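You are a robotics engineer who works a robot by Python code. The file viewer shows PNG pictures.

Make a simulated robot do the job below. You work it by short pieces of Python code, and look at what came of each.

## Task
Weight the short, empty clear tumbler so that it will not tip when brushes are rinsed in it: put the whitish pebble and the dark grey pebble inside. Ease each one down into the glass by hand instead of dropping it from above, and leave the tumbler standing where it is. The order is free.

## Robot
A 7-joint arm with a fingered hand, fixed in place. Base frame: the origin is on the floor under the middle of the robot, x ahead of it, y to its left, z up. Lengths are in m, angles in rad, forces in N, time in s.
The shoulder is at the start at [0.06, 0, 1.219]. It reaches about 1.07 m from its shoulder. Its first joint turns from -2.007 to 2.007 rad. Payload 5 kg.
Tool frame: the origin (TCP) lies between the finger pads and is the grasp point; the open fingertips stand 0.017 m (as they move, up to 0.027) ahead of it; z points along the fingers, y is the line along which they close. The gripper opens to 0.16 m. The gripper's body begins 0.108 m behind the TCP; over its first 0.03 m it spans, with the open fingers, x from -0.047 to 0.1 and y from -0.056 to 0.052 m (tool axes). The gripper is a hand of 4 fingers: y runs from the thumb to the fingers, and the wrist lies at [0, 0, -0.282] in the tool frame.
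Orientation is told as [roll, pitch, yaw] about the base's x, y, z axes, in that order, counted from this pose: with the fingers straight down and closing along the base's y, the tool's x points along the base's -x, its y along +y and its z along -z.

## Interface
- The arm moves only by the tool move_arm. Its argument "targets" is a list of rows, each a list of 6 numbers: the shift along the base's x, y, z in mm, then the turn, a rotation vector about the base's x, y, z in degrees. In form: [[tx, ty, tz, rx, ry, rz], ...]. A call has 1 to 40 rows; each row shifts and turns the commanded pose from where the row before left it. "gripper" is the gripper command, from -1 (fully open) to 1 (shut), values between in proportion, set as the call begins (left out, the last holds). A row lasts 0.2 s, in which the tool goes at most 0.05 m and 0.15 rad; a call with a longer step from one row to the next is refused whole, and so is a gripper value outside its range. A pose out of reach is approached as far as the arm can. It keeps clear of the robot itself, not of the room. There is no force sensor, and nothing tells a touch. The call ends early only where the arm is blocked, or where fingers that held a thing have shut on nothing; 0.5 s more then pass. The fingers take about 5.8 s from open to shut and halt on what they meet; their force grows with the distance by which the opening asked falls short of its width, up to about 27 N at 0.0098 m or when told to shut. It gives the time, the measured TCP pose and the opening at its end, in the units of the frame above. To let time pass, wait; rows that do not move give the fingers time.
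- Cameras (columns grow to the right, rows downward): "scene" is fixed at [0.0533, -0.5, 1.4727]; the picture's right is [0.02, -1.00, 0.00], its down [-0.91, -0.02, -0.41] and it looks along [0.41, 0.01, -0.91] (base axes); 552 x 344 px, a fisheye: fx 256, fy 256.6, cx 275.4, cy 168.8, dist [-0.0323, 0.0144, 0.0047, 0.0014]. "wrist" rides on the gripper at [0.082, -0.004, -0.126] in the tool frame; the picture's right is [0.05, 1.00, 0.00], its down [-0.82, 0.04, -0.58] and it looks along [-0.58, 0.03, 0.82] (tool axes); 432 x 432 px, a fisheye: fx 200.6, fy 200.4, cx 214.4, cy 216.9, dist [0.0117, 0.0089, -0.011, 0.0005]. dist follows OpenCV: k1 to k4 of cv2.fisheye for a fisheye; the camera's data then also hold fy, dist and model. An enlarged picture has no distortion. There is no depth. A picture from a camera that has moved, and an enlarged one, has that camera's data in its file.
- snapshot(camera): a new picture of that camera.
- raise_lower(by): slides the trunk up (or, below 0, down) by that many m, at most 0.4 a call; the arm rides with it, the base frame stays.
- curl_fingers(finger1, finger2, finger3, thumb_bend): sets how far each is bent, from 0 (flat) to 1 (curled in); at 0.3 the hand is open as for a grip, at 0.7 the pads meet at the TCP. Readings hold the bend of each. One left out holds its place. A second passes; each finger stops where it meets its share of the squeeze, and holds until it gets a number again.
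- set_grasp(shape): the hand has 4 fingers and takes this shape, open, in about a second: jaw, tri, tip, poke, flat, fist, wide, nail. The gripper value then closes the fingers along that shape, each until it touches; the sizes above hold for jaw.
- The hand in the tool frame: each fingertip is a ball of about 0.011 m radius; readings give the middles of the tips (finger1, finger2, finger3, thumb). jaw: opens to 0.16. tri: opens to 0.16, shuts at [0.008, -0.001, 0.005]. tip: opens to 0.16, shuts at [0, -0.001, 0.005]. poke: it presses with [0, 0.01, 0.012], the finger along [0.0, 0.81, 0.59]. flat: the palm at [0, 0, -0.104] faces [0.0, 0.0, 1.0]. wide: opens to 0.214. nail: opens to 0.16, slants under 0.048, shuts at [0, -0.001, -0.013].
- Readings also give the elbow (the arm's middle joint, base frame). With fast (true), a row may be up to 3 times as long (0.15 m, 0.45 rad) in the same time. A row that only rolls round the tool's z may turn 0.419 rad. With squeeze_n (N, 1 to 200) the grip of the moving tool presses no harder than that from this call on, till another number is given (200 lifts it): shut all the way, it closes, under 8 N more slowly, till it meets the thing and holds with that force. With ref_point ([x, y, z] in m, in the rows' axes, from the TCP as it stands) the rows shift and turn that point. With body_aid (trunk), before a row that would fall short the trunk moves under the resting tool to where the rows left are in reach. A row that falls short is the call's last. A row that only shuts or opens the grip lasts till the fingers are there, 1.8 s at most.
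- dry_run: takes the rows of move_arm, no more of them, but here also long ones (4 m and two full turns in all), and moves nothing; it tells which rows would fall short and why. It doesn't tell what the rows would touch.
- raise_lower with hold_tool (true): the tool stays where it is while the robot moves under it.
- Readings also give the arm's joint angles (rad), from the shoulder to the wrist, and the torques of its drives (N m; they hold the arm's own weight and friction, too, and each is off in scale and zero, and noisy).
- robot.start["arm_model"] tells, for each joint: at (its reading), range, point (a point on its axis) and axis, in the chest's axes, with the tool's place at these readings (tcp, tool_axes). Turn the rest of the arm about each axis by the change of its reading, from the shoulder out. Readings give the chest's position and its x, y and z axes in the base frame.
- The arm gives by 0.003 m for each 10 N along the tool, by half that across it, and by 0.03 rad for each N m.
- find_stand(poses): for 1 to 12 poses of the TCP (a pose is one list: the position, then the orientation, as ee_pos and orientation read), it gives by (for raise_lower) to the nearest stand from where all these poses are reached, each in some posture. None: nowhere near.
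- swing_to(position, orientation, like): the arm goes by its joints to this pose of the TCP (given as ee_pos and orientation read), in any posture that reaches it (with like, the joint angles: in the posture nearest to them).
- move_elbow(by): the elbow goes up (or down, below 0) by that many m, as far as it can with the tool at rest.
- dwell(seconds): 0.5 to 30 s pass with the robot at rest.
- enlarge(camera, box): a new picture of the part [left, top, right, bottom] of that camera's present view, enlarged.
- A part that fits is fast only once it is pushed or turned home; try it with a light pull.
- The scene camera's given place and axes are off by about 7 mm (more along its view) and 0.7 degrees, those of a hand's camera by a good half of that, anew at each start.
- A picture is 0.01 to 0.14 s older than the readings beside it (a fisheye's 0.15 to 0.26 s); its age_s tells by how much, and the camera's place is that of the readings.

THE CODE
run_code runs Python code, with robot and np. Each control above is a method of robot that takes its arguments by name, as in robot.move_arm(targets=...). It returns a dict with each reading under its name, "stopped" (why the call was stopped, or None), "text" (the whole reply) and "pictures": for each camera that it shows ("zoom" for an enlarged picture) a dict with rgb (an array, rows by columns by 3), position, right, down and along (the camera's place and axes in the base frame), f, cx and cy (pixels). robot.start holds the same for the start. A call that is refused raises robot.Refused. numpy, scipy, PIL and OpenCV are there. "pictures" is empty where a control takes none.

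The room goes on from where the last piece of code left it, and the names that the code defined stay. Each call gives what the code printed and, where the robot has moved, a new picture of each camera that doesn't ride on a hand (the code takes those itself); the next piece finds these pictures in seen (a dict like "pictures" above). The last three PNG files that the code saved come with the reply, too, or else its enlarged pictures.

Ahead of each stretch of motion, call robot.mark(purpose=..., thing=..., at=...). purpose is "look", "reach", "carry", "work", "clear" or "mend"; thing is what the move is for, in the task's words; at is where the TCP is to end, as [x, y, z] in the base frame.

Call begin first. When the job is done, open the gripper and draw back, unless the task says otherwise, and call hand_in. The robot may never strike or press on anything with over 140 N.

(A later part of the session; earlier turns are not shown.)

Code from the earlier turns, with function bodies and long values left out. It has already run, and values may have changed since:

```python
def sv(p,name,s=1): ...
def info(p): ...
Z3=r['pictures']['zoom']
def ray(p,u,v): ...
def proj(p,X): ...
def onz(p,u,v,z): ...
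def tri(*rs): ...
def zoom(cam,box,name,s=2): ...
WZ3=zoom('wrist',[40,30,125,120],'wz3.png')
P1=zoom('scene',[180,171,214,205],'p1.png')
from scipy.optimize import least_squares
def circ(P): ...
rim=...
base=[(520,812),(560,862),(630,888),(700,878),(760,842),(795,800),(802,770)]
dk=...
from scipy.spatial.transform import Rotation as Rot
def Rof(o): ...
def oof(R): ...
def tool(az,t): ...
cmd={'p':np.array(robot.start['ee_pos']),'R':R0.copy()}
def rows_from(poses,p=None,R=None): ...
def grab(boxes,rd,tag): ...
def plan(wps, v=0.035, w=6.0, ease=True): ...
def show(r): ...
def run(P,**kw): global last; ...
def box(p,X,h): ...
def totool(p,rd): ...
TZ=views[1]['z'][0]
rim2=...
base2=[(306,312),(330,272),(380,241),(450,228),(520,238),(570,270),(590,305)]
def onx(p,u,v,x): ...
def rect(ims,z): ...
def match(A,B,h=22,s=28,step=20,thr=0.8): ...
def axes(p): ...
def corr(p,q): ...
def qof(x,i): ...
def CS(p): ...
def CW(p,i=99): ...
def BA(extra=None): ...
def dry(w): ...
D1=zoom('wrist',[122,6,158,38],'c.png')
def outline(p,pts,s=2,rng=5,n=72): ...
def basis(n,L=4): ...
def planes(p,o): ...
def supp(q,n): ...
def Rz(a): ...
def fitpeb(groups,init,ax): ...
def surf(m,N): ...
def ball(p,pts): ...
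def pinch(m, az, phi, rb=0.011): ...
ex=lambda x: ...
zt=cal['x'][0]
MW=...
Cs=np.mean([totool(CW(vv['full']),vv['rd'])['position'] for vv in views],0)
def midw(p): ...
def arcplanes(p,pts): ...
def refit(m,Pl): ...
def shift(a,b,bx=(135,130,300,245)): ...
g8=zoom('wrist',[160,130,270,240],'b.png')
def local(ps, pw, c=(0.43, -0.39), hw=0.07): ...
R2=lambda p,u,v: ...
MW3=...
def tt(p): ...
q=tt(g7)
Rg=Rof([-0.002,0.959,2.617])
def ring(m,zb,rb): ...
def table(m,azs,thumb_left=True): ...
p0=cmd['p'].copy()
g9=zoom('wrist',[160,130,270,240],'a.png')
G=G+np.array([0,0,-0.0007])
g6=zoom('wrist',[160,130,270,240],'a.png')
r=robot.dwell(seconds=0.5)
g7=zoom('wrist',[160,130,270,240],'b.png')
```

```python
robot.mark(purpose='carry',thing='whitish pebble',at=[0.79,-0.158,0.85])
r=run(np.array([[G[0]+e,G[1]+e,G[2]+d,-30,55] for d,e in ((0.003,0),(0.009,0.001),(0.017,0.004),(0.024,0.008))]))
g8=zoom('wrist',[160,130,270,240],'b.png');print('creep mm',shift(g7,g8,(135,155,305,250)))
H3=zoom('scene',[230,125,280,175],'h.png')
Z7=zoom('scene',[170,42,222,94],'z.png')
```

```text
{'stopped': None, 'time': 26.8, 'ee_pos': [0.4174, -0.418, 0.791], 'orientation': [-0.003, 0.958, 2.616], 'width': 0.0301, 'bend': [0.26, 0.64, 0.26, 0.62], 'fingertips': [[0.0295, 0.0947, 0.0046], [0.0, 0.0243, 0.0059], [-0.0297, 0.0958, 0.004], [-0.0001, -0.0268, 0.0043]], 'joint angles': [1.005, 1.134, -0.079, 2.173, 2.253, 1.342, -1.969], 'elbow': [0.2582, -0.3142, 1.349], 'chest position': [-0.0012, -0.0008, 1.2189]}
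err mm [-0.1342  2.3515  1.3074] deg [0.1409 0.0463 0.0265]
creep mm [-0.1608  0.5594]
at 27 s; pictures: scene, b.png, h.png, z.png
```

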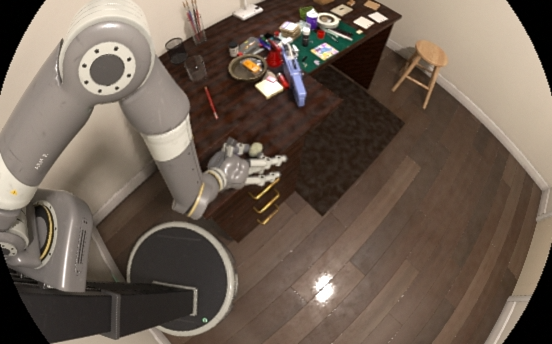

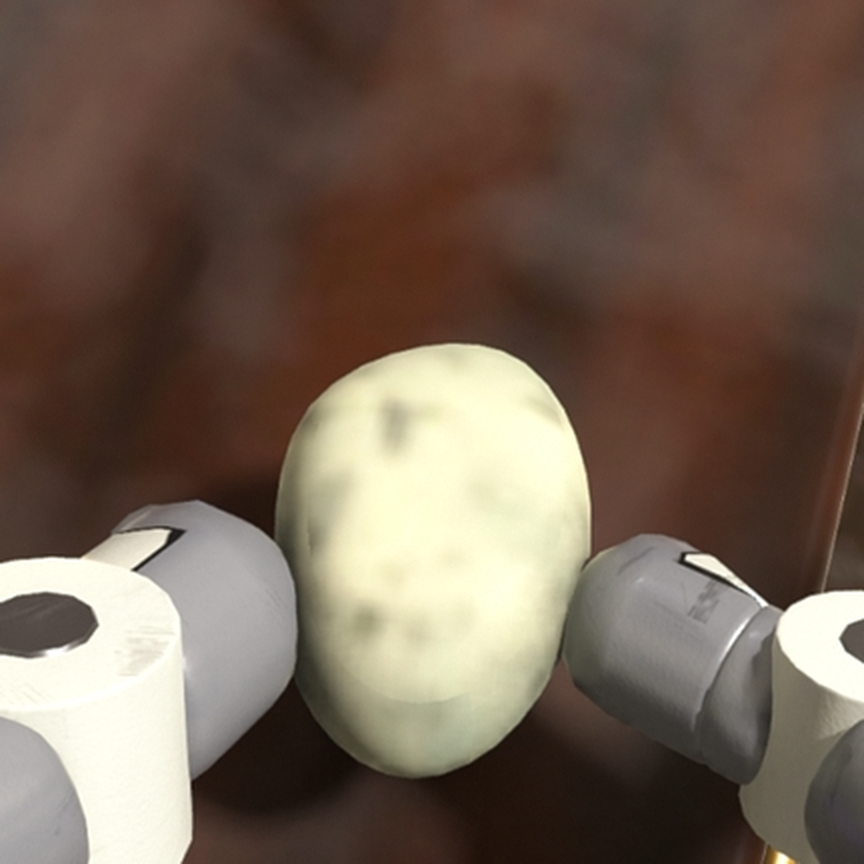

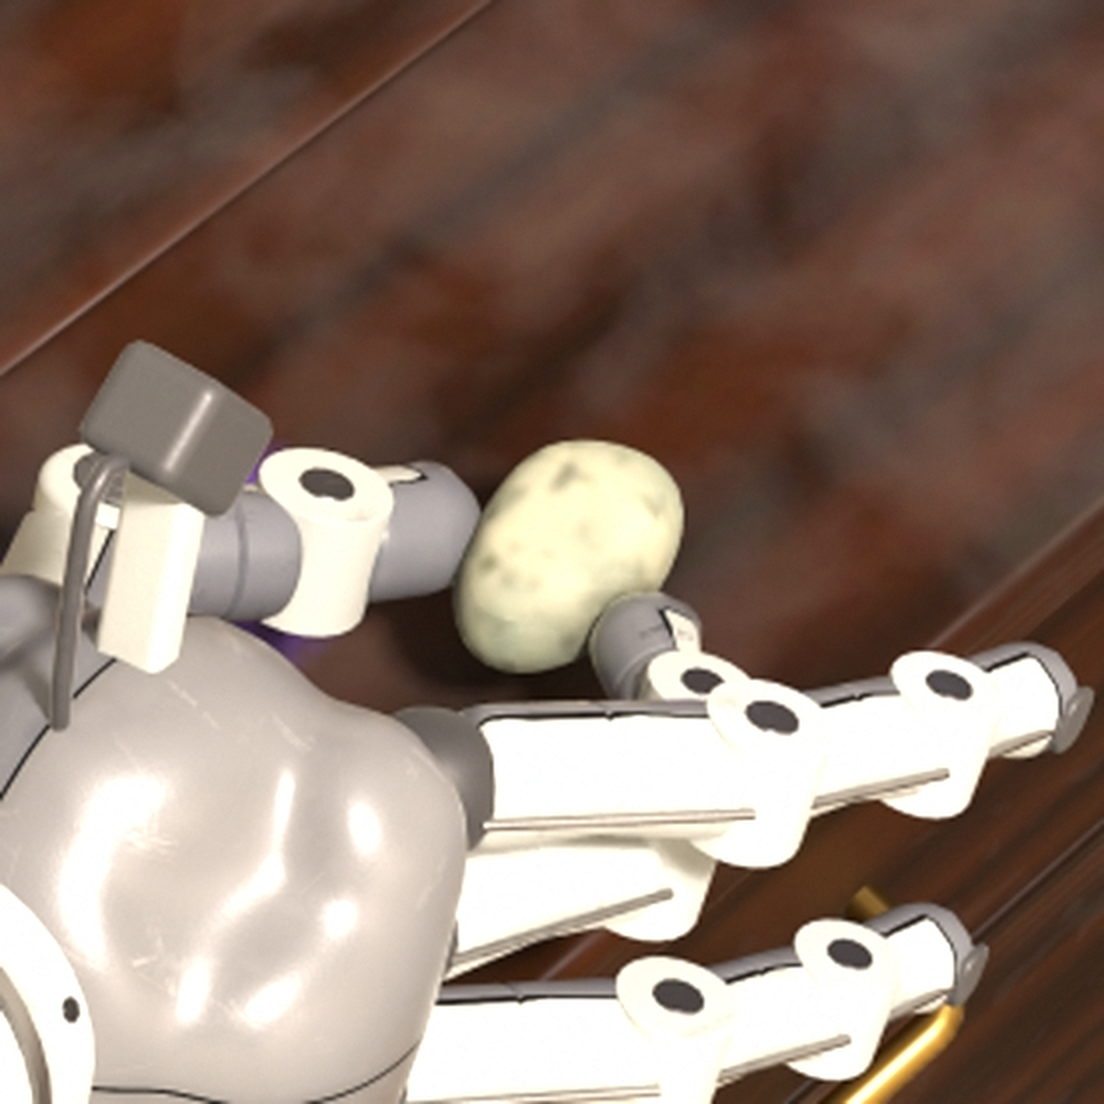

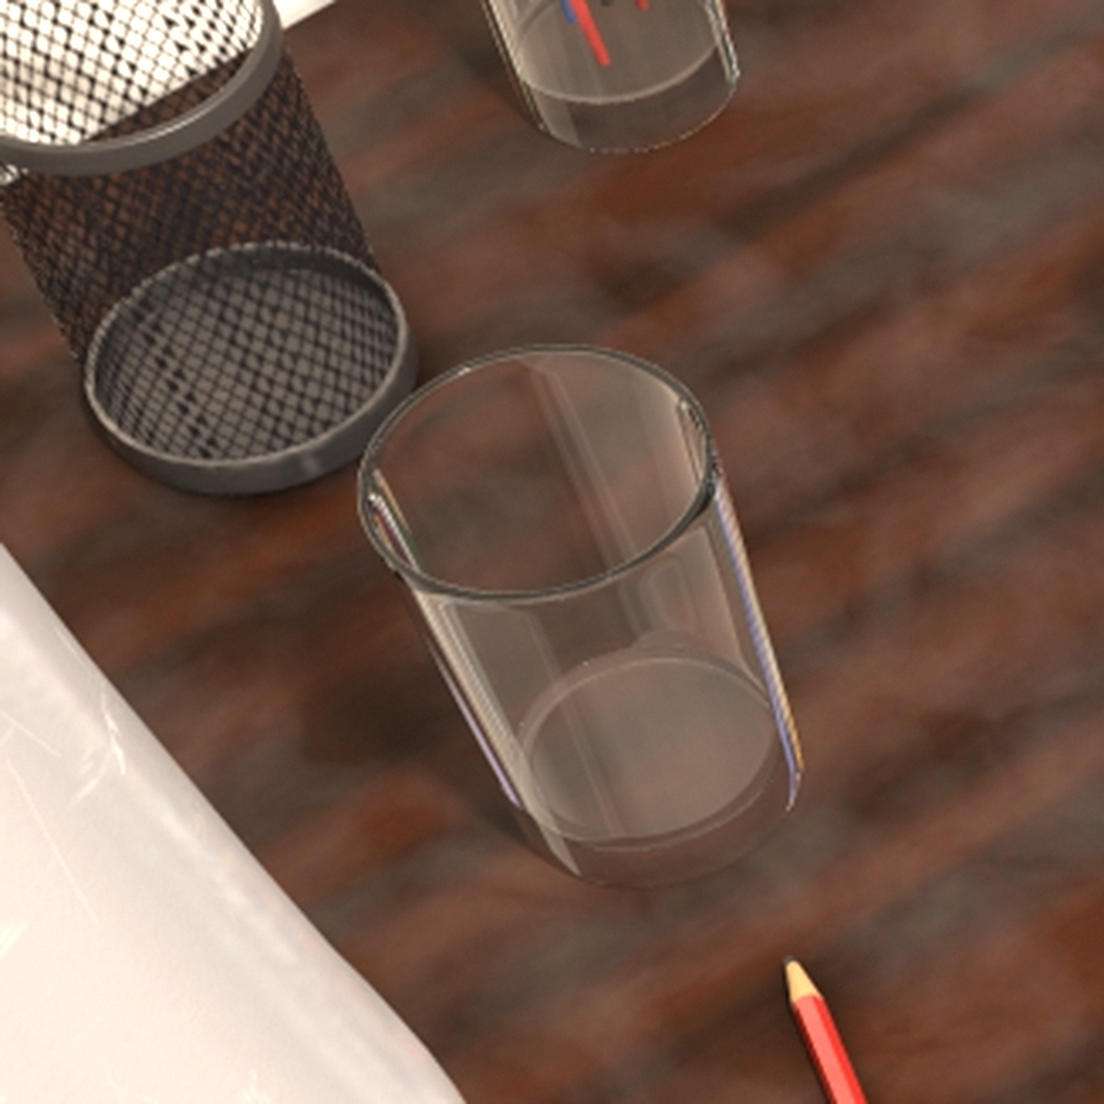

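```python
def fitrim(obs,x0=(0.79,-0.158,0.84,0.04)):
    f=lambda x:np.concatenate([np.linalg.norm(np.array([onz(p,u/2-.25,v/2-.25,x[2]) for u,v in pts])[:,:2]-x[:2],axis=1)-x[3] for p,pts in obs])
    s=least_squares(f,x0);return s.x,np.abs(s.fun).max()
print('base',circ([onz(CS(Z3),u/2,v/2,zt) for u,v in base]),circ([onz(CW(TZ,1),u/2,v/2,zt) for u,v in base2]))
print(fitrim([(CS(Z3),rim),(CW(TZ,1),rim2)]))
for z in (0.84,0.842): print('rim',z,circ([onz(CS(Z3),u/2,v/2,z) for u,v in rim]),circ([onz(CW(TZ,1),u/2,v/2,z) for u,v in rim2]))
P=plan([(0.58,-0.295,0.865,-80,17),(0.72,-0.2,0.905,-118,-11),(0.787,-0.160,0.90,-130,-20)],v=0.032,w=7);print(len(P));print(P)
print(robot.dry_run(targets=rows_from([(q[:3],tool(q[3],q[4])) for q in P]+[(np.array([0.787,-0.16,0.845]),tool(-130,-20))]))['text'])
```

```text
base (array([ 0.7885, -0.161 ,  0.0344]), np.float64(0.0006546180094612192)) (array([ 0.79  , -0.1604,  0.036 ]), np.float64(0.00034063842202643885))
(array([ 0.7886, -0.161 ,  0.8417,  0.0403]), np.float64(0.0015161483618426896))
rim 0.84 (array([ 0.7898, -0.1605,  0.0403]), np.float64(0.0011189338625256437)) (array([ 0.7918, -0.1606,  0.0407]), np.float64(0.0013700442579977143))
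rim 0.842 (array([ 0.7875, -0.1616,  0.0401]), np.float64(0.0011154400847964152)) (array([ 0.789 , -0.1605,  0.0404]), np.float64(0.001359786888168922))
20
[[   0.4241   -0.4149    0.7935  -32.1869   53.3099]
 [   0.4375   -0.4039    0.8011  -36.5648   49.9349]
 [   0.4545   -0.3901    0.8103  -42.0446   45.7258]
 [   0.4718   -0.3764    0.8191  -47.5324   41.5271]
 [   0.4895   -0.3626    0.8277  -53.028    37.3387]
 [   0.5074   -0.3488    0.836   -58.5311   33.1601]
 [   0.5257   -0.335     0.8439  -64.0416   28.9913]
 [   0.5442   -0.3211    0.8515  -69.5592   24.8319]
 [   0.5631   -0.3073    0.8588  -75.0837   20.6816]
 [   0.5821   -0.2935    0.8658  -80.615    16.5404]
 [   0.601    -0.2799    0.873   -86.1613   12.4194]
 [   0.6198   -0.2667    0.8807  -91.723     8.3192]
 [   0.6388   -0.2535    0.8882  -97.294     4.2315]
 [   0.6586   -0.2401    0.895  -102.8685    0.1487]
 [   0.6795   -0.2261    0.9005 -108.4407   -3.9373]
 [   0.7022   -0.2114    0.9041 -114.004    -8.0354]
 [   0.7274   -0.1954    0.9049 -119.5444  -12.1515]
 [   0.7544   -0.179     0.9036 -124.5768  -15.9186]
 [   0.7761   -0.1663    0.9014 -128.2349  -18.6696]
 [   0.787    -0.16      0.9    -130.      -20.    ]]
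every row is in reach
fingertips at the last pose, as now bent (base frame): [[0.697, -0.119, 0.831], [0.77, -0.143, 0.84], [0.733, -0.075, 0.852], [0.808, -0.176, 0.842]]
at 27 s; pictures: scene
```

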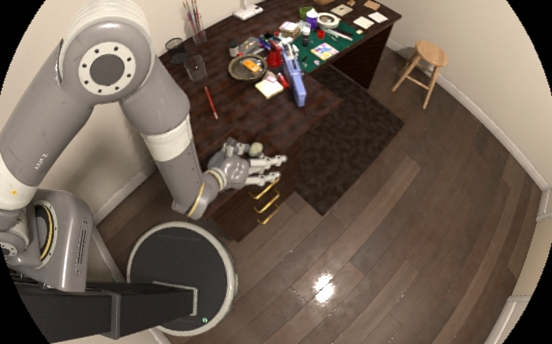

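```python
robot.mark(purpose='carry',thing='whitish pebble',at=[0.787,-0.161,0.852])
r=run(P);print(r['joint torques'])
Wf=robot.snapshot(camera='wrist')['pictures']['wrist'];sv(Wf,'a.png',2)
k1=zoom('wrist',[135,75,295,245],'b.png')
g10=robot.enlarge(camera='wrist',box=[160,130,270,240])['pictures']['zoom'];print(shift(g8,g10,(135,155,305,250)))
Z7=zoom('scene',[160,25,228,93],'z.png')
```

```text
{'stopped': None, 'time': 31.7, 'ee_pos': [0.7861, -0.1594, 0.901], 'orientation': [0.003, -0.347, 0.868], 'width': 0.0292, 'bend': [0.27, 0.64, 0.27, 0.63], 'fingertips': [[0.0302, 0.095, 0.0054], [0.0, 0.0243, 0.0059], [-0.0294, 0.0952, 0.0034], [-0.0001, -0.026, 0.0042]], 'joint angles': [0.799, 1.337, 1.012, 1.1, 2.649, -1.134, 1.018], 'elbow': [0.3509, -0.2528, 1.288], 'chest position': [-0.001, -0.0006, 1.219]}
err mm [-0.9  0.6  1. ] deg [ 0.0137  0.1998 -0.2086]
[-2.16, -25.32, 14.25, -8.95, 0.53, 0.5, -0.1]
[ 0.0392 -0.1031]
at 32 s; pictures: scene, a.png, b.png, z.png
```

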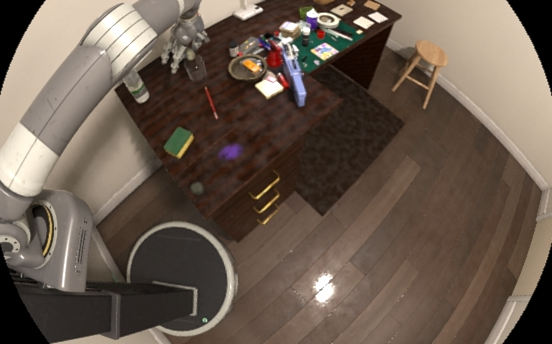

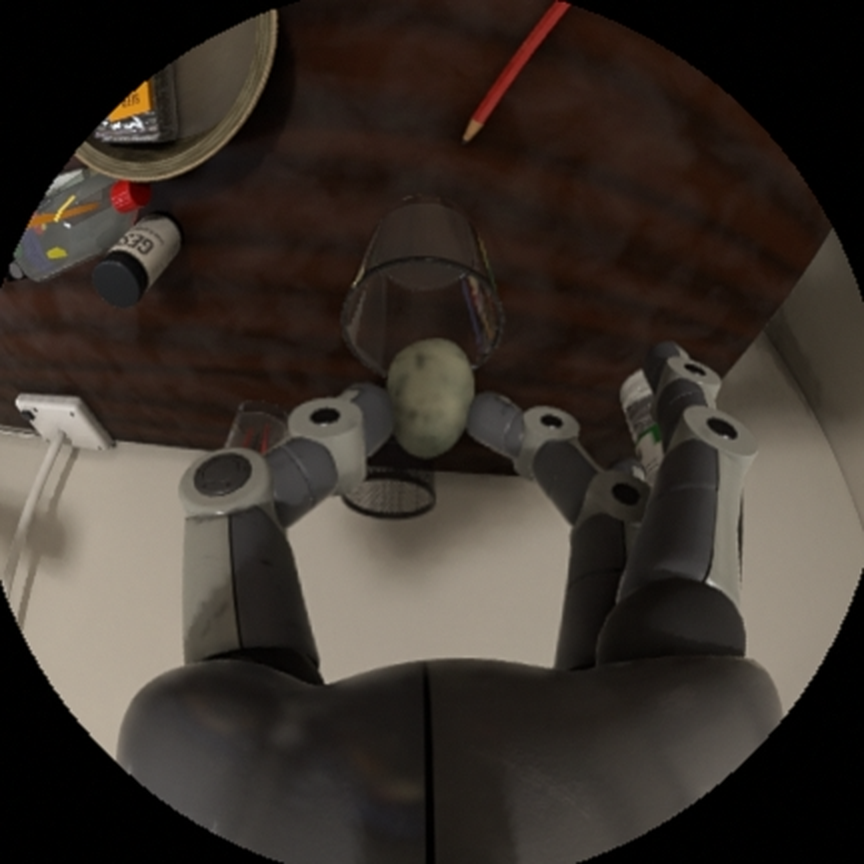

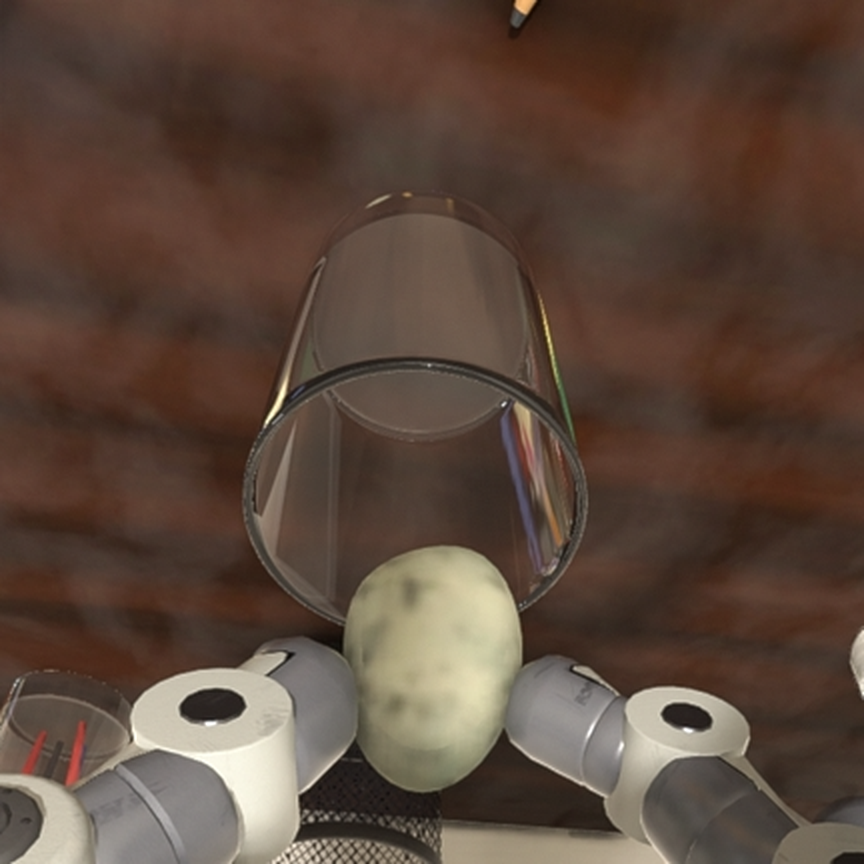

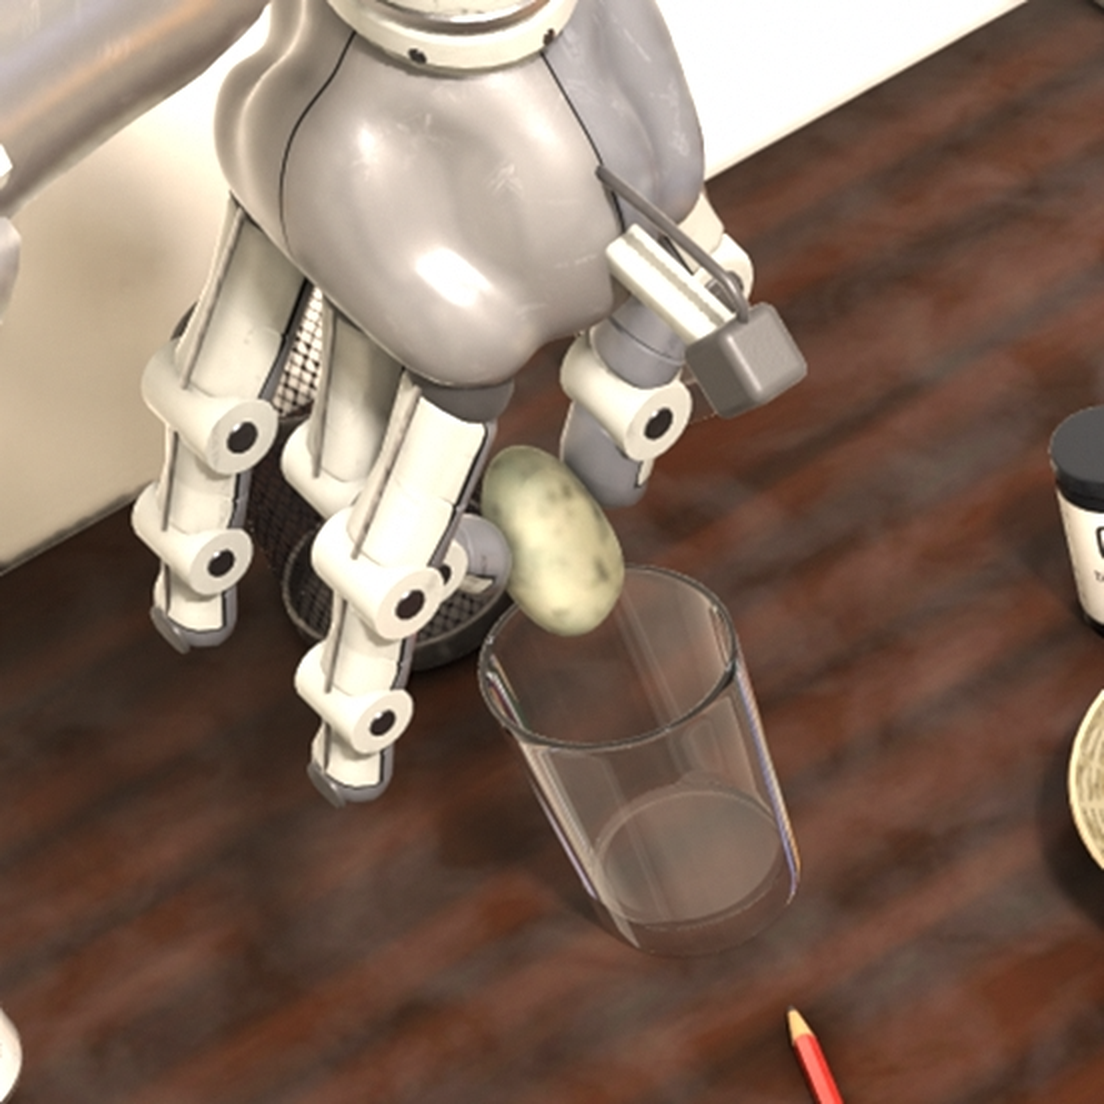

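```python
rim3=[(335,622),(285,593),(252,548),(242,500),(254,442),(290,395),(345,367),(410,357),(480,367),(540,397),(578,445),(590,500),(581,548),(555,589),(525,611)]
rim3i=[(335,612),(290,586),(262,548),(253,500),(265,447),(298,406),(348,380),(410,371),(478,381),(532,408),(568,451),(579,500),(571,546),(548,582)]
print(fitrim([(CS(Z3),rim),(CW(TZ,1),rim2),(CW(k1),rim3)]))
for z in (0.840,0.842,0.844): print(z,circ([onz(CW(k1),u/2-.25,v/2-.25,z) for u,v in rim3]),circ([onz(CW(k1),u/2-.25,v/2-.25,z) for u,v in rim3i]))
print('pencil tip',onz(CW(k1),515/2,27/2,zt+0.0035),onz(CS(Z3),787/2,957/2,zt+0.0035))
ps,pw=CS(Z7),CW(k1)
print('thumb cap',tri(R2(ps,657,424),R2(pw,212,705)))
Rt=cmd['R'];tcp=CW(k1)['position']-Rt@Cs;print('tcp by camera',tcp,'mid',midw(k1))
q=totool(CW(k1),dict(ee_pos=tcp,orientation=oof(Rt)))
print('caps',onx(q,212/2,705/2,0.0135),onx(q,687/2,715/2,0.0115), tcp+Rt@onx(q,212/2,705/2,0.0135))
q=totool(CW(g10),dict(ee_pos=tcp,orientation=oof(Rt)));print('tips',onx(q,188/2,615/2,0),onx(q,651/2,626/2,0))
def fingers(op,w=0):
    return [(np.array([0,-0.0285-op-w,0.004]),np.array([0,-0.0385-0.6*(op+w),-0.019]),0.013),(np.array([0,0.0238+op+w,0.006]),np.array([0,0.0415+0.6*(op+w),-0.0135]),0.011)]
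ang=np.linspace(0,2*np.pi,240);RIM=np.c_[0.039*np.cos(ang),0.039*np.sin(ang),0*ang]
def clear(p,R,op,w=0):
    out=[]
    for a,b,rr in fingers(op,w):
        A,B=p+R@a,p+R@b;t=np.clip((RIM-A)@(B-A)/((B-A)@(B-A)),0,1);out.append(np.linalg.norm(RIM-A-t[:,None]*(B-A),axis=1).min()-rr-0.0013)
    return np.array(out)
for tl in (0,-20,-30):
  for roll in (-8,0,8):
    R=tool(180,tl);R=Rot.from_rotvec([np.radians(roll),0,0]).as_matrix()@R;best=None
    for dx in (-0.006,-0.003,0,0.003,0.006):
      for dy in np.arange(-0.004,0.0045,0.001):
        lo,hi=-0.004,0.03
        for _ in range(10):
            m=(lo+hi)/2
            if clear(np.array([dx,dy,m]),R,0).min()>0: hi=m
            else: lo=m
        c=hi+(R@[0.004,-0.001,0.011])[2]
        if best is None or c<best[0]: best=(c,dx,dy,hi)
    print(tl,roll,np.round(np.array(best)*1000,1))
```

```text
(array([ 0.7909, -0.1605,  0.8402,  0.0406]), np.float64(0.0020518164923393617))
0.84 (array([ 0.7917, -0.1599,  0.0411]), np.float64(0.0006002305936184879)) (array([ 0.7916, -0.16  ,  0.0384]), np.float64(0.0007567995436795136))
0.842 (array([ 0.7906, -0.1612,  0.0406]), np.float64(0.0005924136281979242)) (array([ 0.7906, -0.1613,  0.0379]), np.float64(0.0007469435391471019))
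0.844 (array([ 0.7896, -0.1625,  0.0401]), np.float64(0.000584596662884039)) (array([ 0.7895, -0.1626,  0.0374]), np.float64(0.000737087534500816))
pencil tip [ 0.7321 -0.2024  0.7544] [ 0.7294 -0.2017  0.7544]
thumb cap (array([ 0.8105, -0.1921,  0.9052]), [0.0005, 0.0005])
tcp by camera [ 0.7857 -0.1587  0.9014] mid [ 0.7875 -0.159   0.8958]
caps [ 0.0135 -0.0378 -0.0168] [ 0.0115  0.0428 -0.011 ] [ 0.8028 -0.1971  0.9125]
tips [ 0.     -0.0283  0.0066] [0.     0.0239 0.0081]
0 -8 [ 0.2  0.  -1.  10.9]
0 0 [-0.1  0.   3.  10.9]
0 8 [-0.8  0.   4.  10.3]
-20 -8 [-0.4  0.  -1.  11.1]
-20 0 [-1.   0.   3.  10.7]
-20 8 [-1.4  0.   4.  10.4]
-30 -8 [-0.1 -3.  -2.  11.1]
-30 0 [-1.1 -3.   2.  10.4]
-30 8 [-1.   0.   4.  10.5]
at 32 s; pictures: none, as the robot has not moved
```

```python
T1=(0.7897,-0.1604,0.853)
robot.mark(purpose='carry',thing='whitish pebble',at=list(T1))
p0=cmd['p'].copy()
P=np.array([[*(p0[:2]+(np.array(T1[:2])-p0[:2])*min(1,s*2)),p0[2]+(T1[2]-p0[2])*s,-130,-20] for s in (0.1,0.27,0.46,0.63,0.77,0.88,0.95,1)])
r=run(P);print(r['joint torques'])
k2=zoom('wrist',[145,120,285,260],'b.png');print(midw(k2),CW(k2)['position']-cmd['R']@Cs)
Z7=zoom('scene',[170,42,222,94],'z.png')
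```

```text
{'stopped': None, 'time': 33.8, 'ee_pos': [0.7899, -0.1588, 0.852], 'orientation': [0.001, -0.348, 0.872], 'width': 0.0292, 'bend': [0.27, 0.64, 0.27, 0.63], 'fingertips': [[0.0302, 0.095, 0.0054], [0.0, 0.0243, 0.0059], [-0.0294, 0.0952, 0.0034], [-0.0001, -0.026, 0.0042]], 'joint angles': [0.812, 1.468, 1.103, 1.054, 2.492, -1.143, 1.044], 'elbow': [0.3496, -0.2542, 1.2398], 'chest position': [0.0011, -0.0002, 1.2171]}
err mm [ 0.2  1.6 -1. ] deg [-0.0121  0.0805 -0.0185]
[-2.96, -25.03, 14.49, -6.99, 0.42, 0.52, -0.08]
[ 0.7908 -0.1614  0.8466] [ 0.7885 -0.1611  0.8518]
at 34 s; pictures: scene, b.png, z.png
```

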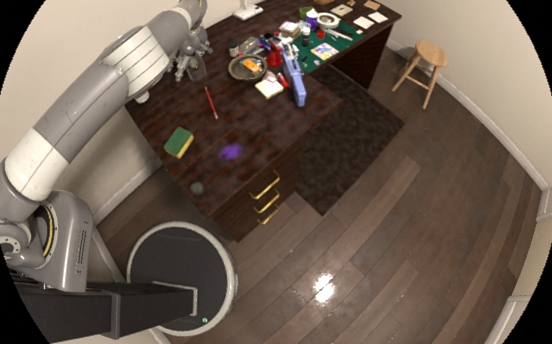

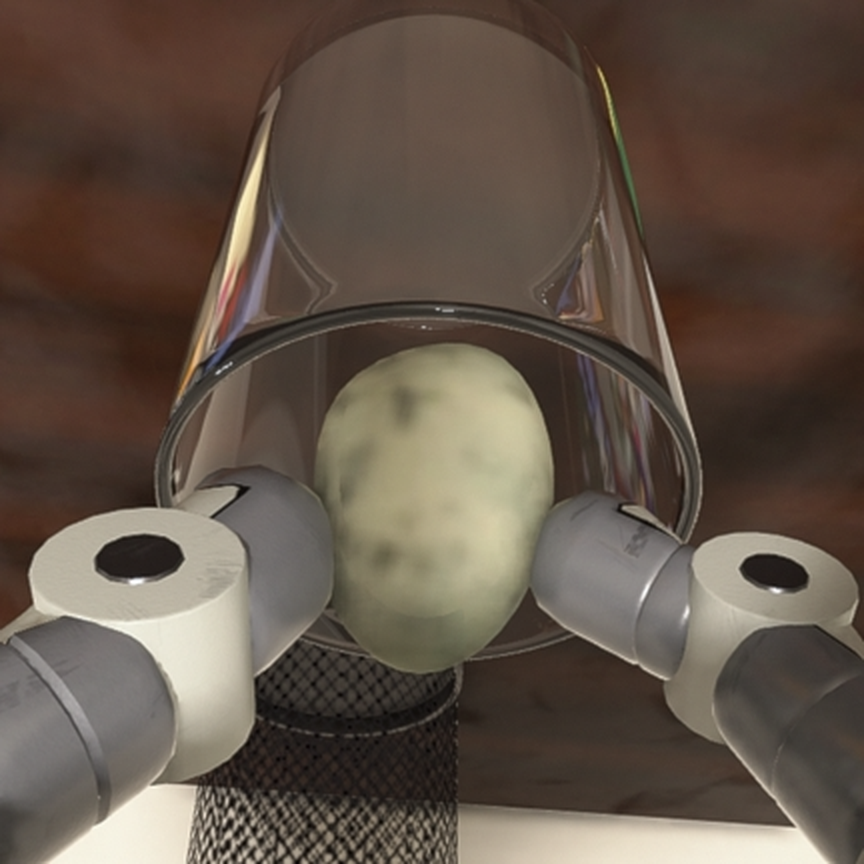

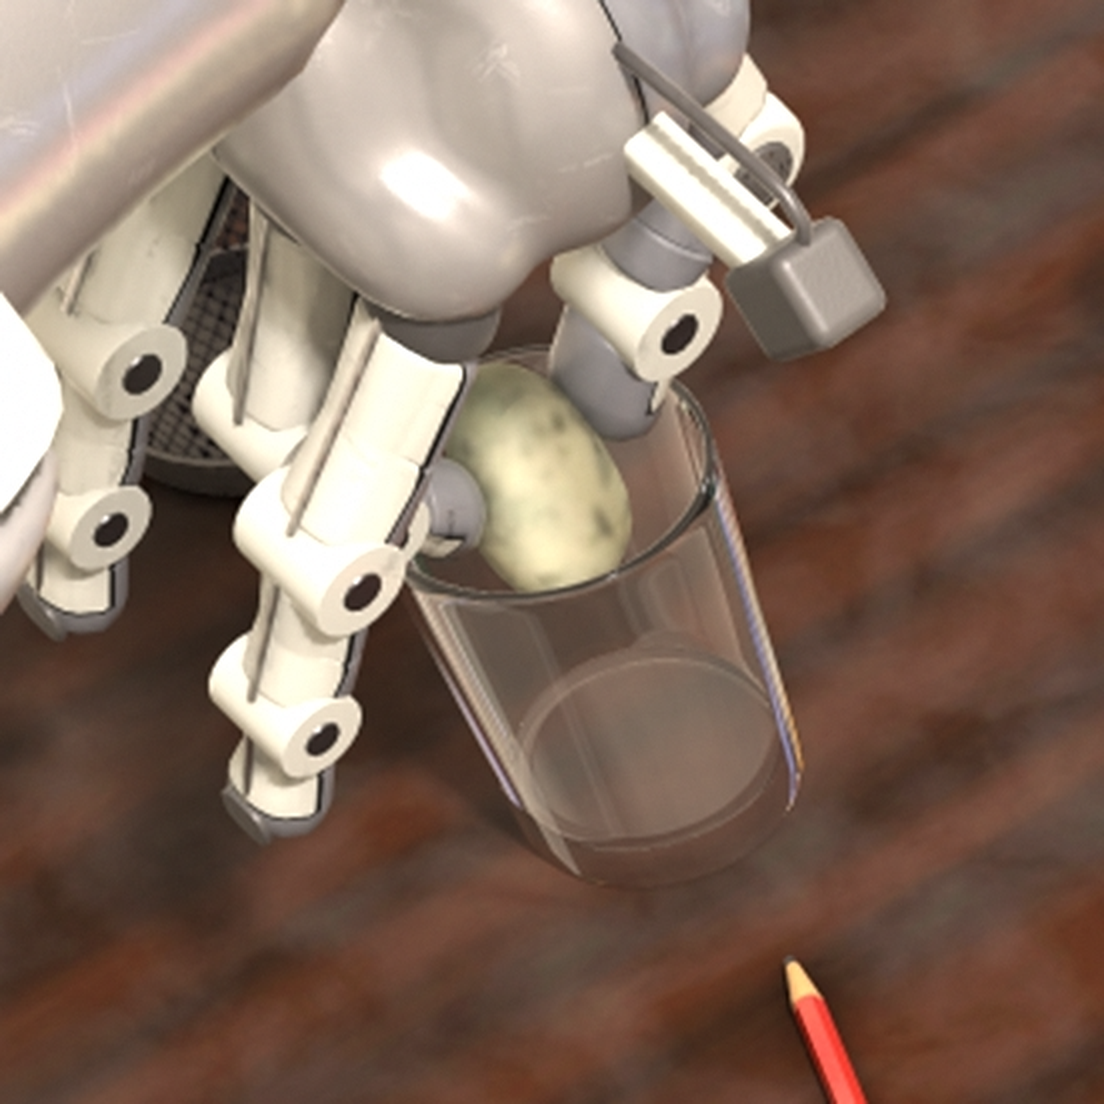

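```python
rim4=[(155,500),(160,440),(190,388),(250,340),(330,311),(430,300),(530,315),(620,358),(680,415),(703,480),(697,535),(570,637),(520,653),(470,661),(325,655),(298,644)]
def rimfix(p,pts,rad):
    s=least_squares(lambda x:np.linalg.norm(np.array([onz(p,u/2-.25,v/2-.25,x[2]) for u,v in pts])[:,:2]-x[:2],axis=1)-rad,[0.79,-0.16,0.84]);return s.x,np.abs(s.fun).max()
for rad in (0.0403,0.0406,0.041): print(rad,rimfix(CW(k2),rim4,rad),rimfix(CW(k1),rim3,rad))
rc=rimfix(CW(k2),rim4,0.0406)[0];tcp=CW(k2)['position']-cmd['R']@Cs
print('tcp-rim',tcp-rc,'along tool y',(tcp-rc)@cmd['R'][:,1],'clear',clear(tcp-rc,cmd['R'],0))
ps=CS(Z7);c0=circ([onz(ps,u/2-.25,v/2-.25,rc[2]) for u,v in rim])[0];ps=dict(ps,position=ps['position']+np.r_[rc[:2]-c0[:2],0]);pw=CW(k2)
print('thumb cap',tri(R2(ps,681,335),R2(pw,139,557)),'spots',tri(R2(ps,602,522),R2(pw,403,403)),tri(R2(ps,558,424),R2(pw,384,553)))
def fitheld(m,Pl,R0_,c0):
    def f(x):
        R=Rot.from_rotvec(x[3:]).as_matrix()@R0_
        return np.r_[np.concatenate([supp(m['q'],N@R)+N@x[:3]-h for N,h in Pl])/0.0005,x[3:]/0.08]
    s=least_squares(f,np.r_[c0,0,0,0],x_scale=0.01);R=Rot.from_rotvec(s.x[3:]).as_matrix()@R0_
    print('centre',s.x[:3],'bottom',s.x[2]-supp(m['q'],np.array([[0,0,-1.]])@R),'top',s.x[2]+supp(m['q'],np.array([[0,0,1.]])@R),'axis',R[:,0],'rms',np.sqrt(np.mean(s.fun**2))*.5);return s.x[:3],R
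o=outline(k2,[(316,480),(325,420),(360,372),(445,343),(510,367),(543,420),(553,490),(535,570),(505,640),(430,673),(370,655),(335,600)],rng=2)
fitheld(MW,[planes(pw,o),arcplanes(ps,[(480,368),(520,364),(555,385),(595,435),(625,485),(633,525),(625,558)]),arcplanes(ps,[(484,553),(500,574),(520,590)])][:2],cmd['R']@tool(-30,55).T@Rz(-0.54),tcp-[0,0,0.012])
print('rim',rc)
```

```text
0.0403 (array([ 0.7903, -0.1633,  0.8411]), np.float64(0.0015087640992596726)) (array([ 0.79  , -0.1619,  0.8431]), np.float64(0.000584965812512675))
0.0406 (array([ 0.7909, -0.1625,  0.8404]), np.float64(0.0015199955926927383)) (array([ 0.7906, -0.1612,  0.842 ]), np.float64(0.0005893203972372613))
0.041 (array([ 0.7917, -0.1616,  0.8393]), np.float64(0.0015349709186207525)) (array([ 0.7914, -0.1602,  0.8405]), np.float64(0.0005951265111473689))
tcp-rim [-0.0024  0.0014  0.0114] along tool y 0.0027404558885354416 clear [0.001  0.0007]
thumb cap (array([ 0.8075, -0.1987,  0.8624]), [0.0003, 0.0003]) spots (array([ 0.7851, -0.1755,  0.8312]), [0.0009, 0.0009]) (array([ 0.7916, -0.1708,  0.852 ]), [0.0006, 0.0006])
centre [ 0.791  -0.161   0.8357] bottom [0.8111] top [0.8611] axis [-0.2456 -0.1886 -0.9508] rms 0.4914500746151936
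rim [ 0.7909 -0.1625  0.8404]
at 34 s; pictures: none, as the robot has not moved
```

```python
robot.mark(purpose='clear',thing='whitish pebble',at=list(T1))
r=run(np.array([[*T1,-130,-20]]*3),gripper=0.58);print(r['joint torques'])
k3=zoom('wrist',[135,90,295,260],'b.png')
Z7=zoom('scene',[170,42,222,94],'z.png')
```

```text
{'stopped': None, 'time': 35.1, 'ee_pos': [0.7894, -0.1605, 0.8545], 'orientation': [0.001, -0.349, 0.871], 'width': 0.0337, 'bend': [0.15, 0.63, 0.14, 0.62], 'fingertips': [[0.0297, 0.1091, -0.0041], [-0.0001, 0.0259, 0.0056], [-0.0301, 0.1098, -0.0035], [0.0002, -0.0277, 0.0041]], 'joint angles': [0.812, 1.468, 1.103, 1.054, 2.492, -1.143, 1.044], 'elbow': [0.3496, -0.2542, 1.2398], 'chest position': [0.0009, -0.0001, 1.2171]}
err mm [-0.3 -0.1  1.5] deg [ 0.0318  0.0436 -0.0758]
[-2.74, -25.91, 12.94, -6.63, 0.28, 0.59, 0.05]
at 35 s; pictures: scene, b.png, z.png
```

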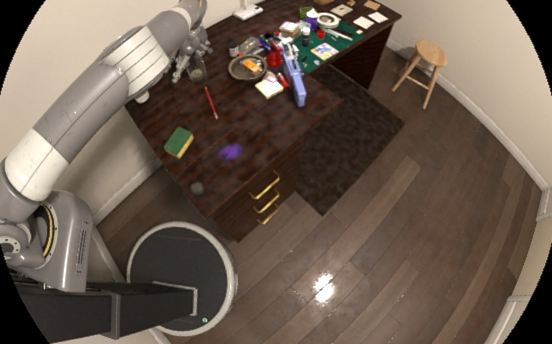

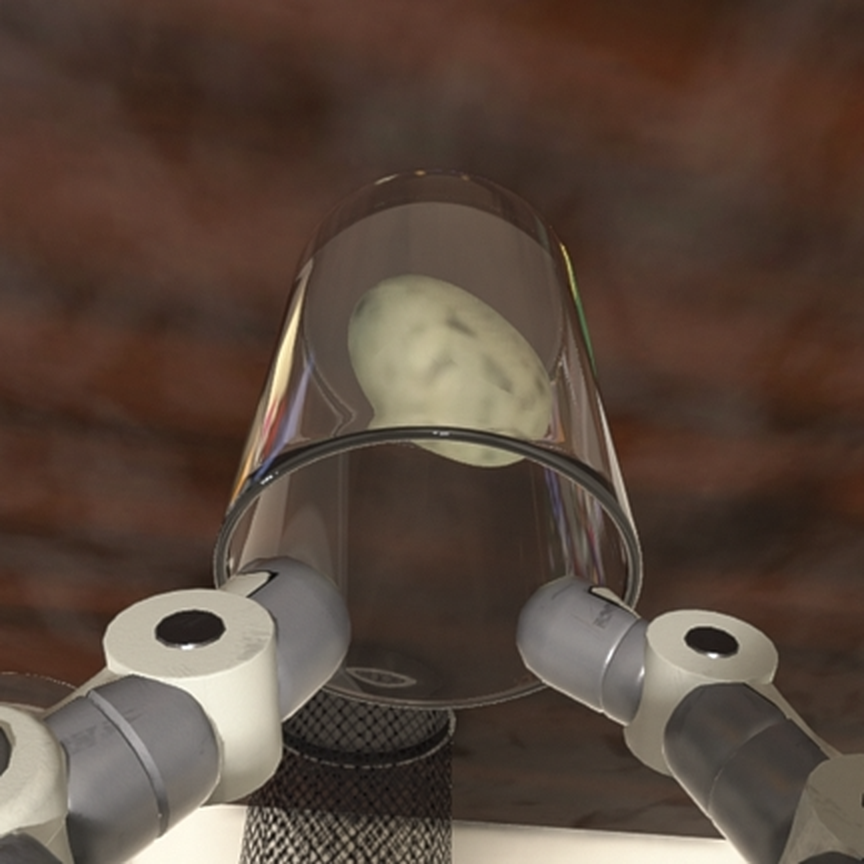

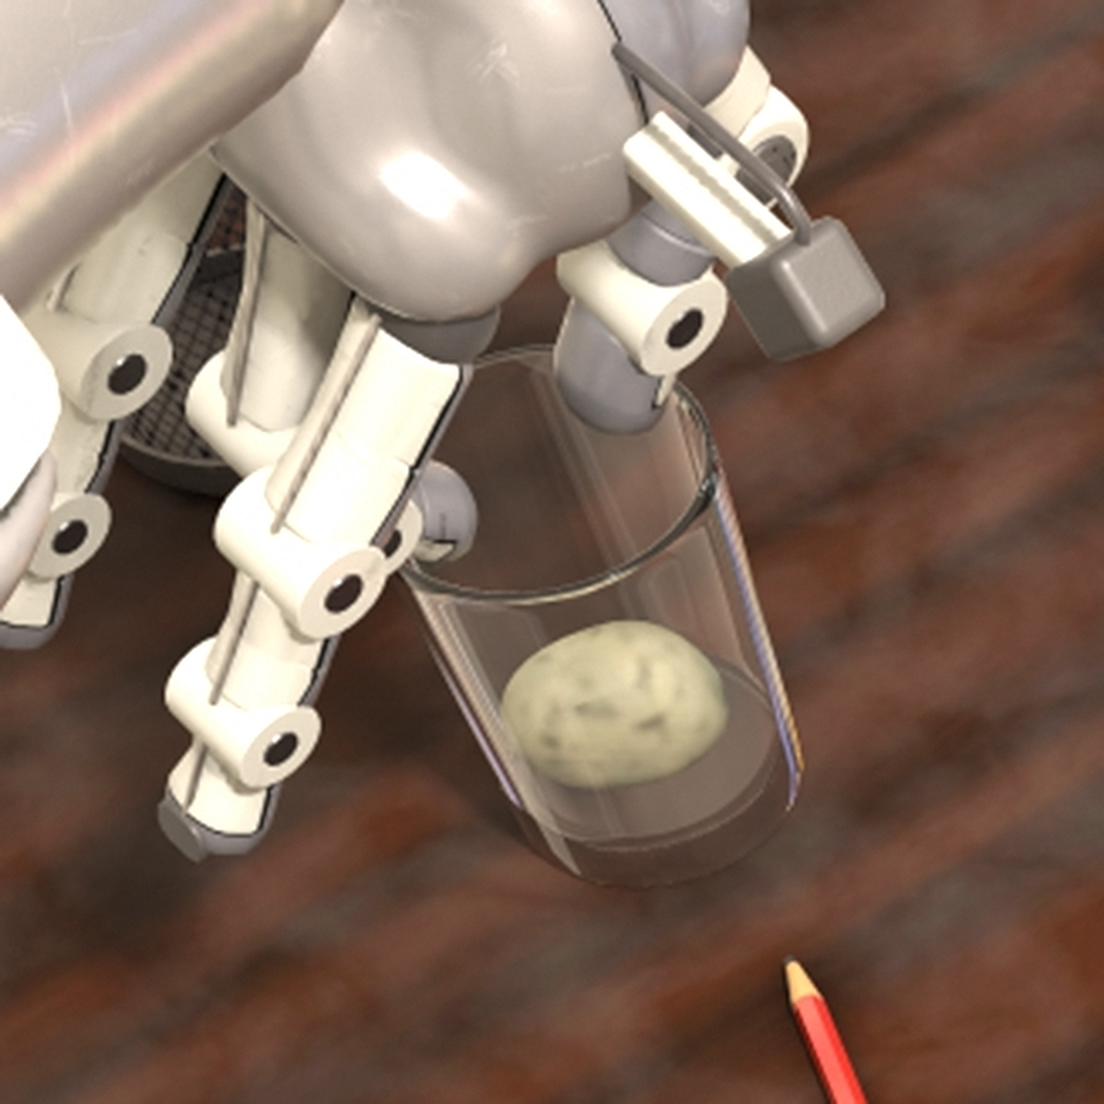

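```python
P1b=zoom('scene',[180,171,214,205],'p1.png')
oD0=outline(P1,dk,rng=2)
oD1=outline(D1,[(687,210),(697,175),(725,163),(770,180),(808,228),(826,280),(815,330),(785,362),(750,350),(712,295),(693,250)],rng=1.5)
plD=[planes(CS(P1),oD0),planes(CW(D1,1),oD1),arcplanes(CW(WZ3,0),[(110,3),(165,40),(215,90),(243,135),(250,170),(240,192),(215,199),(170,180),(115,135),(65,70),(43,20)])]
MD=fitpeb([plD],[[0.305,-0.25,-1.8]],[0.024,0.02,0.014]);print(surf(MD,np.array([[0,0,1.]])))
table(MD,(-140,-60))
```

```text
pose [ 0.3047 -0.248  -1.6589  0.7634] axes [ 0.0236  0.0205  0.0144 -0.0189 -0.1011] rms 0.7704360126844313
[[ 0.3053 -0.253   0.7768]]
1 8 az -139.5 off 4.3 sep 62.0 mid [ 0.3088 -0.2462  0.7639] elev [4.  1.5]
1 10 az -139.4 off 5.0 sep 61.9 mid [ 0.3093 -0.2457  0.7639] elev [4.  1.5]
1 12 az -139.2 off 5.6 sep 61.7 mid [ 0.3097 -0.2452  0.7639] elev [3.9 1.5]
1 14 az -139.6 off 6.6 sep 61.5 mid [ 0.3105 -0.2445  0.7639] elev [3.9 1.5]
1 16 az -94.5 off 7.4 sep 56.7 mid [ 0.3061 -0.2408  0.7639] elev [2.9 1.1]
1 18 az -94.4 off 8.8 sep 55.8 mid [ 0.3062 -0.2393  0.7639] elev [2.8 1.2]
1 20 az -95.6 off 10.2 sep 54.9 mid [ 0.3065 -0.238   0.7639] elev [2.8 1.2]
1 24 az -96.7 off 12.9 sep 52.8 mid [ 0.307  -0.2353  0.7639] elev [2.8 1.3]
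1 28 az -97.7 off 15.6 sep 50.3 mid [ 0.3075 -0.2327  0.7639] elev [2.8 1.4]
-1 8 az -93.4 off -8.1 sep 59.1 mid [ 0.3051 -0.2562  0.7639] elev [3.2 0.9]
-1 10 az -93.2 off -9.3 sep 58.7 mid [ 0.305  -0.2574  0.7639] elev [3.3 0.9]
-1 12 az -88.3 off -10.3 sep 58.4 mid [ 0.3054 -0.2583  0.7639] elev [3.2 1. ]
-1 14 az -87.3 off -11.3 sep 58.0 mid [ 0.3056 -0.2593  0.7639] elev [3.2 1. ]
-1 16 az -87.3 off -12.4 sep 57.5 mid [ 0.3056 -0.2604  0.7639] elev [3.3 1.1]
-1 18 az -82.1 off -13.4 sep 57.0 mid [ 0.3064 -0.2613  0.7639] elev [3.2 1.4]
-1 20 az -85.1 off -14.4 sep 56.2 mid [ 0.306  -0.2624  0.7639] elev [3.3 1.4]
-1 24 az -86.1 off -16.1 sep 54.9 mid [ 0.306  -0.2641  0.7639] elev [3.4 1.6]
-1 28 az -86.3 off -17.7 sep 53.4 mid [ 0.306  -0.2656  0.7639] elev [3.5 1.8]
at 35 s; pictures: p1.png
```

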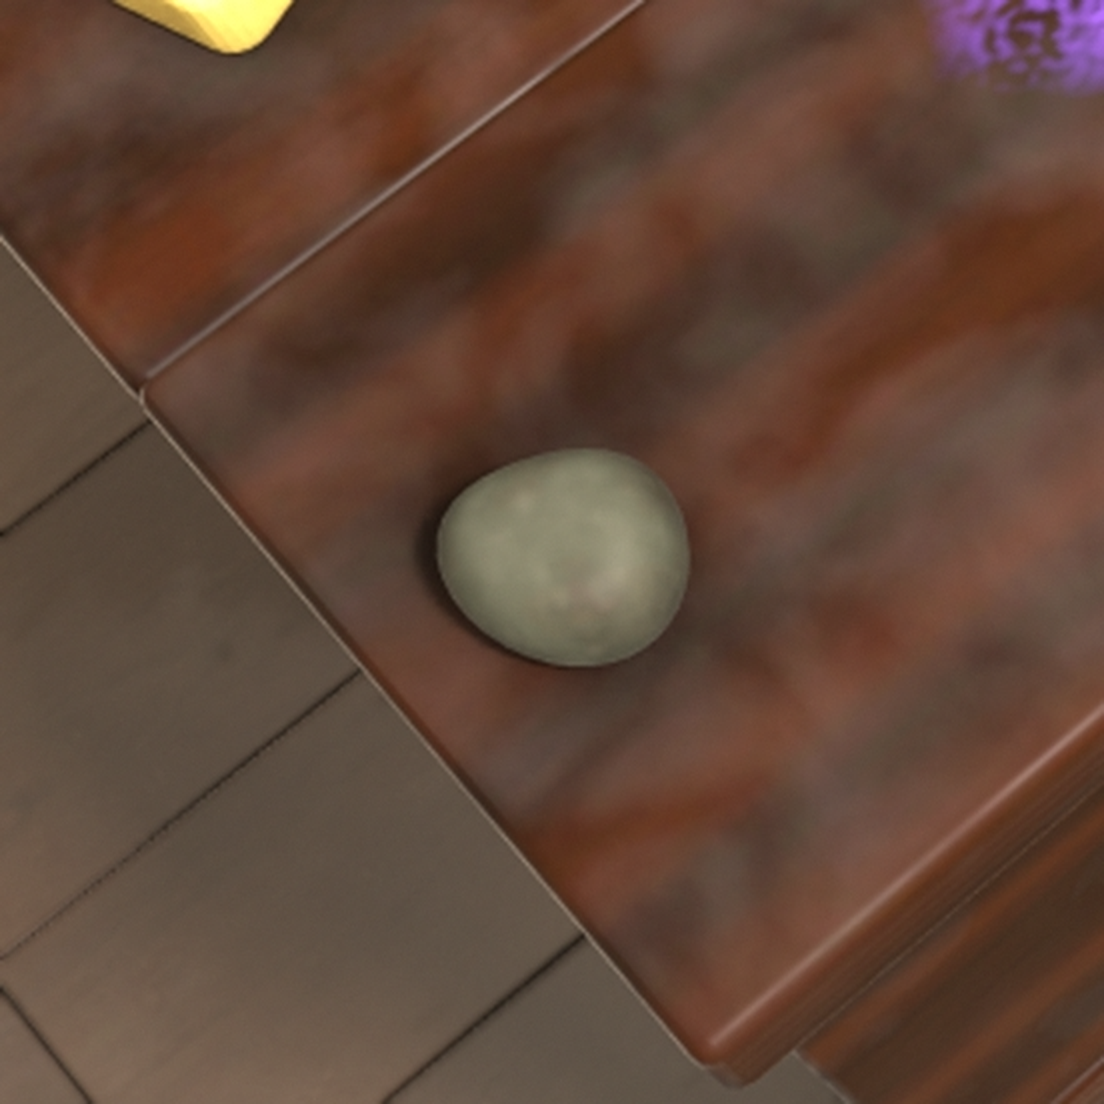

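```python
Pup=np.array([[T1[0],T1[1],T1[2]+d,-130,-20] for d in (0.005,0.017,0.034)])
sav=dict(cmd);cmd['p']=Pup[-1][:3].copy()
P=plan([(0.70,-0.172,0.897,-124,-8),(0.45,-0.21,0.865,-104,33),(0.307,-0.228,0.80,-95,55)],v=0.042,w=8);cmd.update(sav);print(len(P))
t=robot.dry_run(targets=rows_from([(q[:3],tool(q[3],q[4])) for q in [*Pup,*P,np.array([0.306,-0.236,0.767,-95,55])]]))['text'];print(t)
if t.startswith('every row'):
    robot.mark(purpose='clear',thing='whitish pebble',at=Pup[-1][:3].tolist());r=run(Pup)
    robot.mark(purpose='reach',thing='dark grey pebble',at=[0.306,-0.236,0.767]);r=run(P,gripper=0.36)
    Wf=robot.snapshot(camera='wrist')['pictures']['wrist'];sv(Wf,'a.png',2)
    PD=zoom('wrist',box(CW(Wf),MD['c'],45),'b.png')
    Z7=zoom('scene',[170,42,222,94],'z.png')
```

```text
14
every row is in reach
fingertips at the last pose, as now bent (base frame): [[0.195, -0.24, 0.794], [0.279, -0.238, 0.764], [0.198, -0.206, 0.745], [0.333, -0.242, 0.765]]
{'stopped': None, 'time': 36.2, 'ee_pos': [0.79, -0.1603, 0.8877], 'orientation': [0.0, -0.349, 0.869], 'width': 0.0333, 'bend': [0.01, 0.62, 0.04, 0.61], 'fingertips': [[0.0302, 0.125, -0.0136], [0.0, 0.0269, 0.0062], [-0.0299, 0.1203, -0.0112], [-0.0002, -0.0289, 0.0037]], 'joint angles': [0.824, 1.415, 1.117, 1.079, 2.527, -1.18, 1.07], 'elbow': [0.3499, -0.255, 1.2607], 'chest position': [0.0012, -0.0003, 1.2171]}
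err mm [0.3 0.1 0.7] deg [-0.0029  0.0024 -0.21  ]
{'stopped': None, 'time': 39.4, 'ee_pos': [0.3064, -0.2275, 0.8014], 'orientation': [-0.006, 0.963, 1.483], 'width': 0.051, 'bend': [0.03, 0.57, 0.01, 0.57], 'fingertips': [[0.0293, 0.1223, -0.0131], [0.0003, 0.0362, 0.0054], [-0.0295, 0.1252, -0.0145], [-0.0002, -0.0381, 0.0043]], 'joint angles': [0.424, 1.208, 0.328, 2.368, 1.758, -1.63, 2.41], 'elbow': [0.4075, -0.1438, 1.3198], 'chest position': [0.001, -0.0004, 1.2185]}
err mm [-0.6  0.5  1.4] deg [-0.1924 -0.1806  0.2515]
at 39 s; pictures: scene, a.png, b.png, z.png
```

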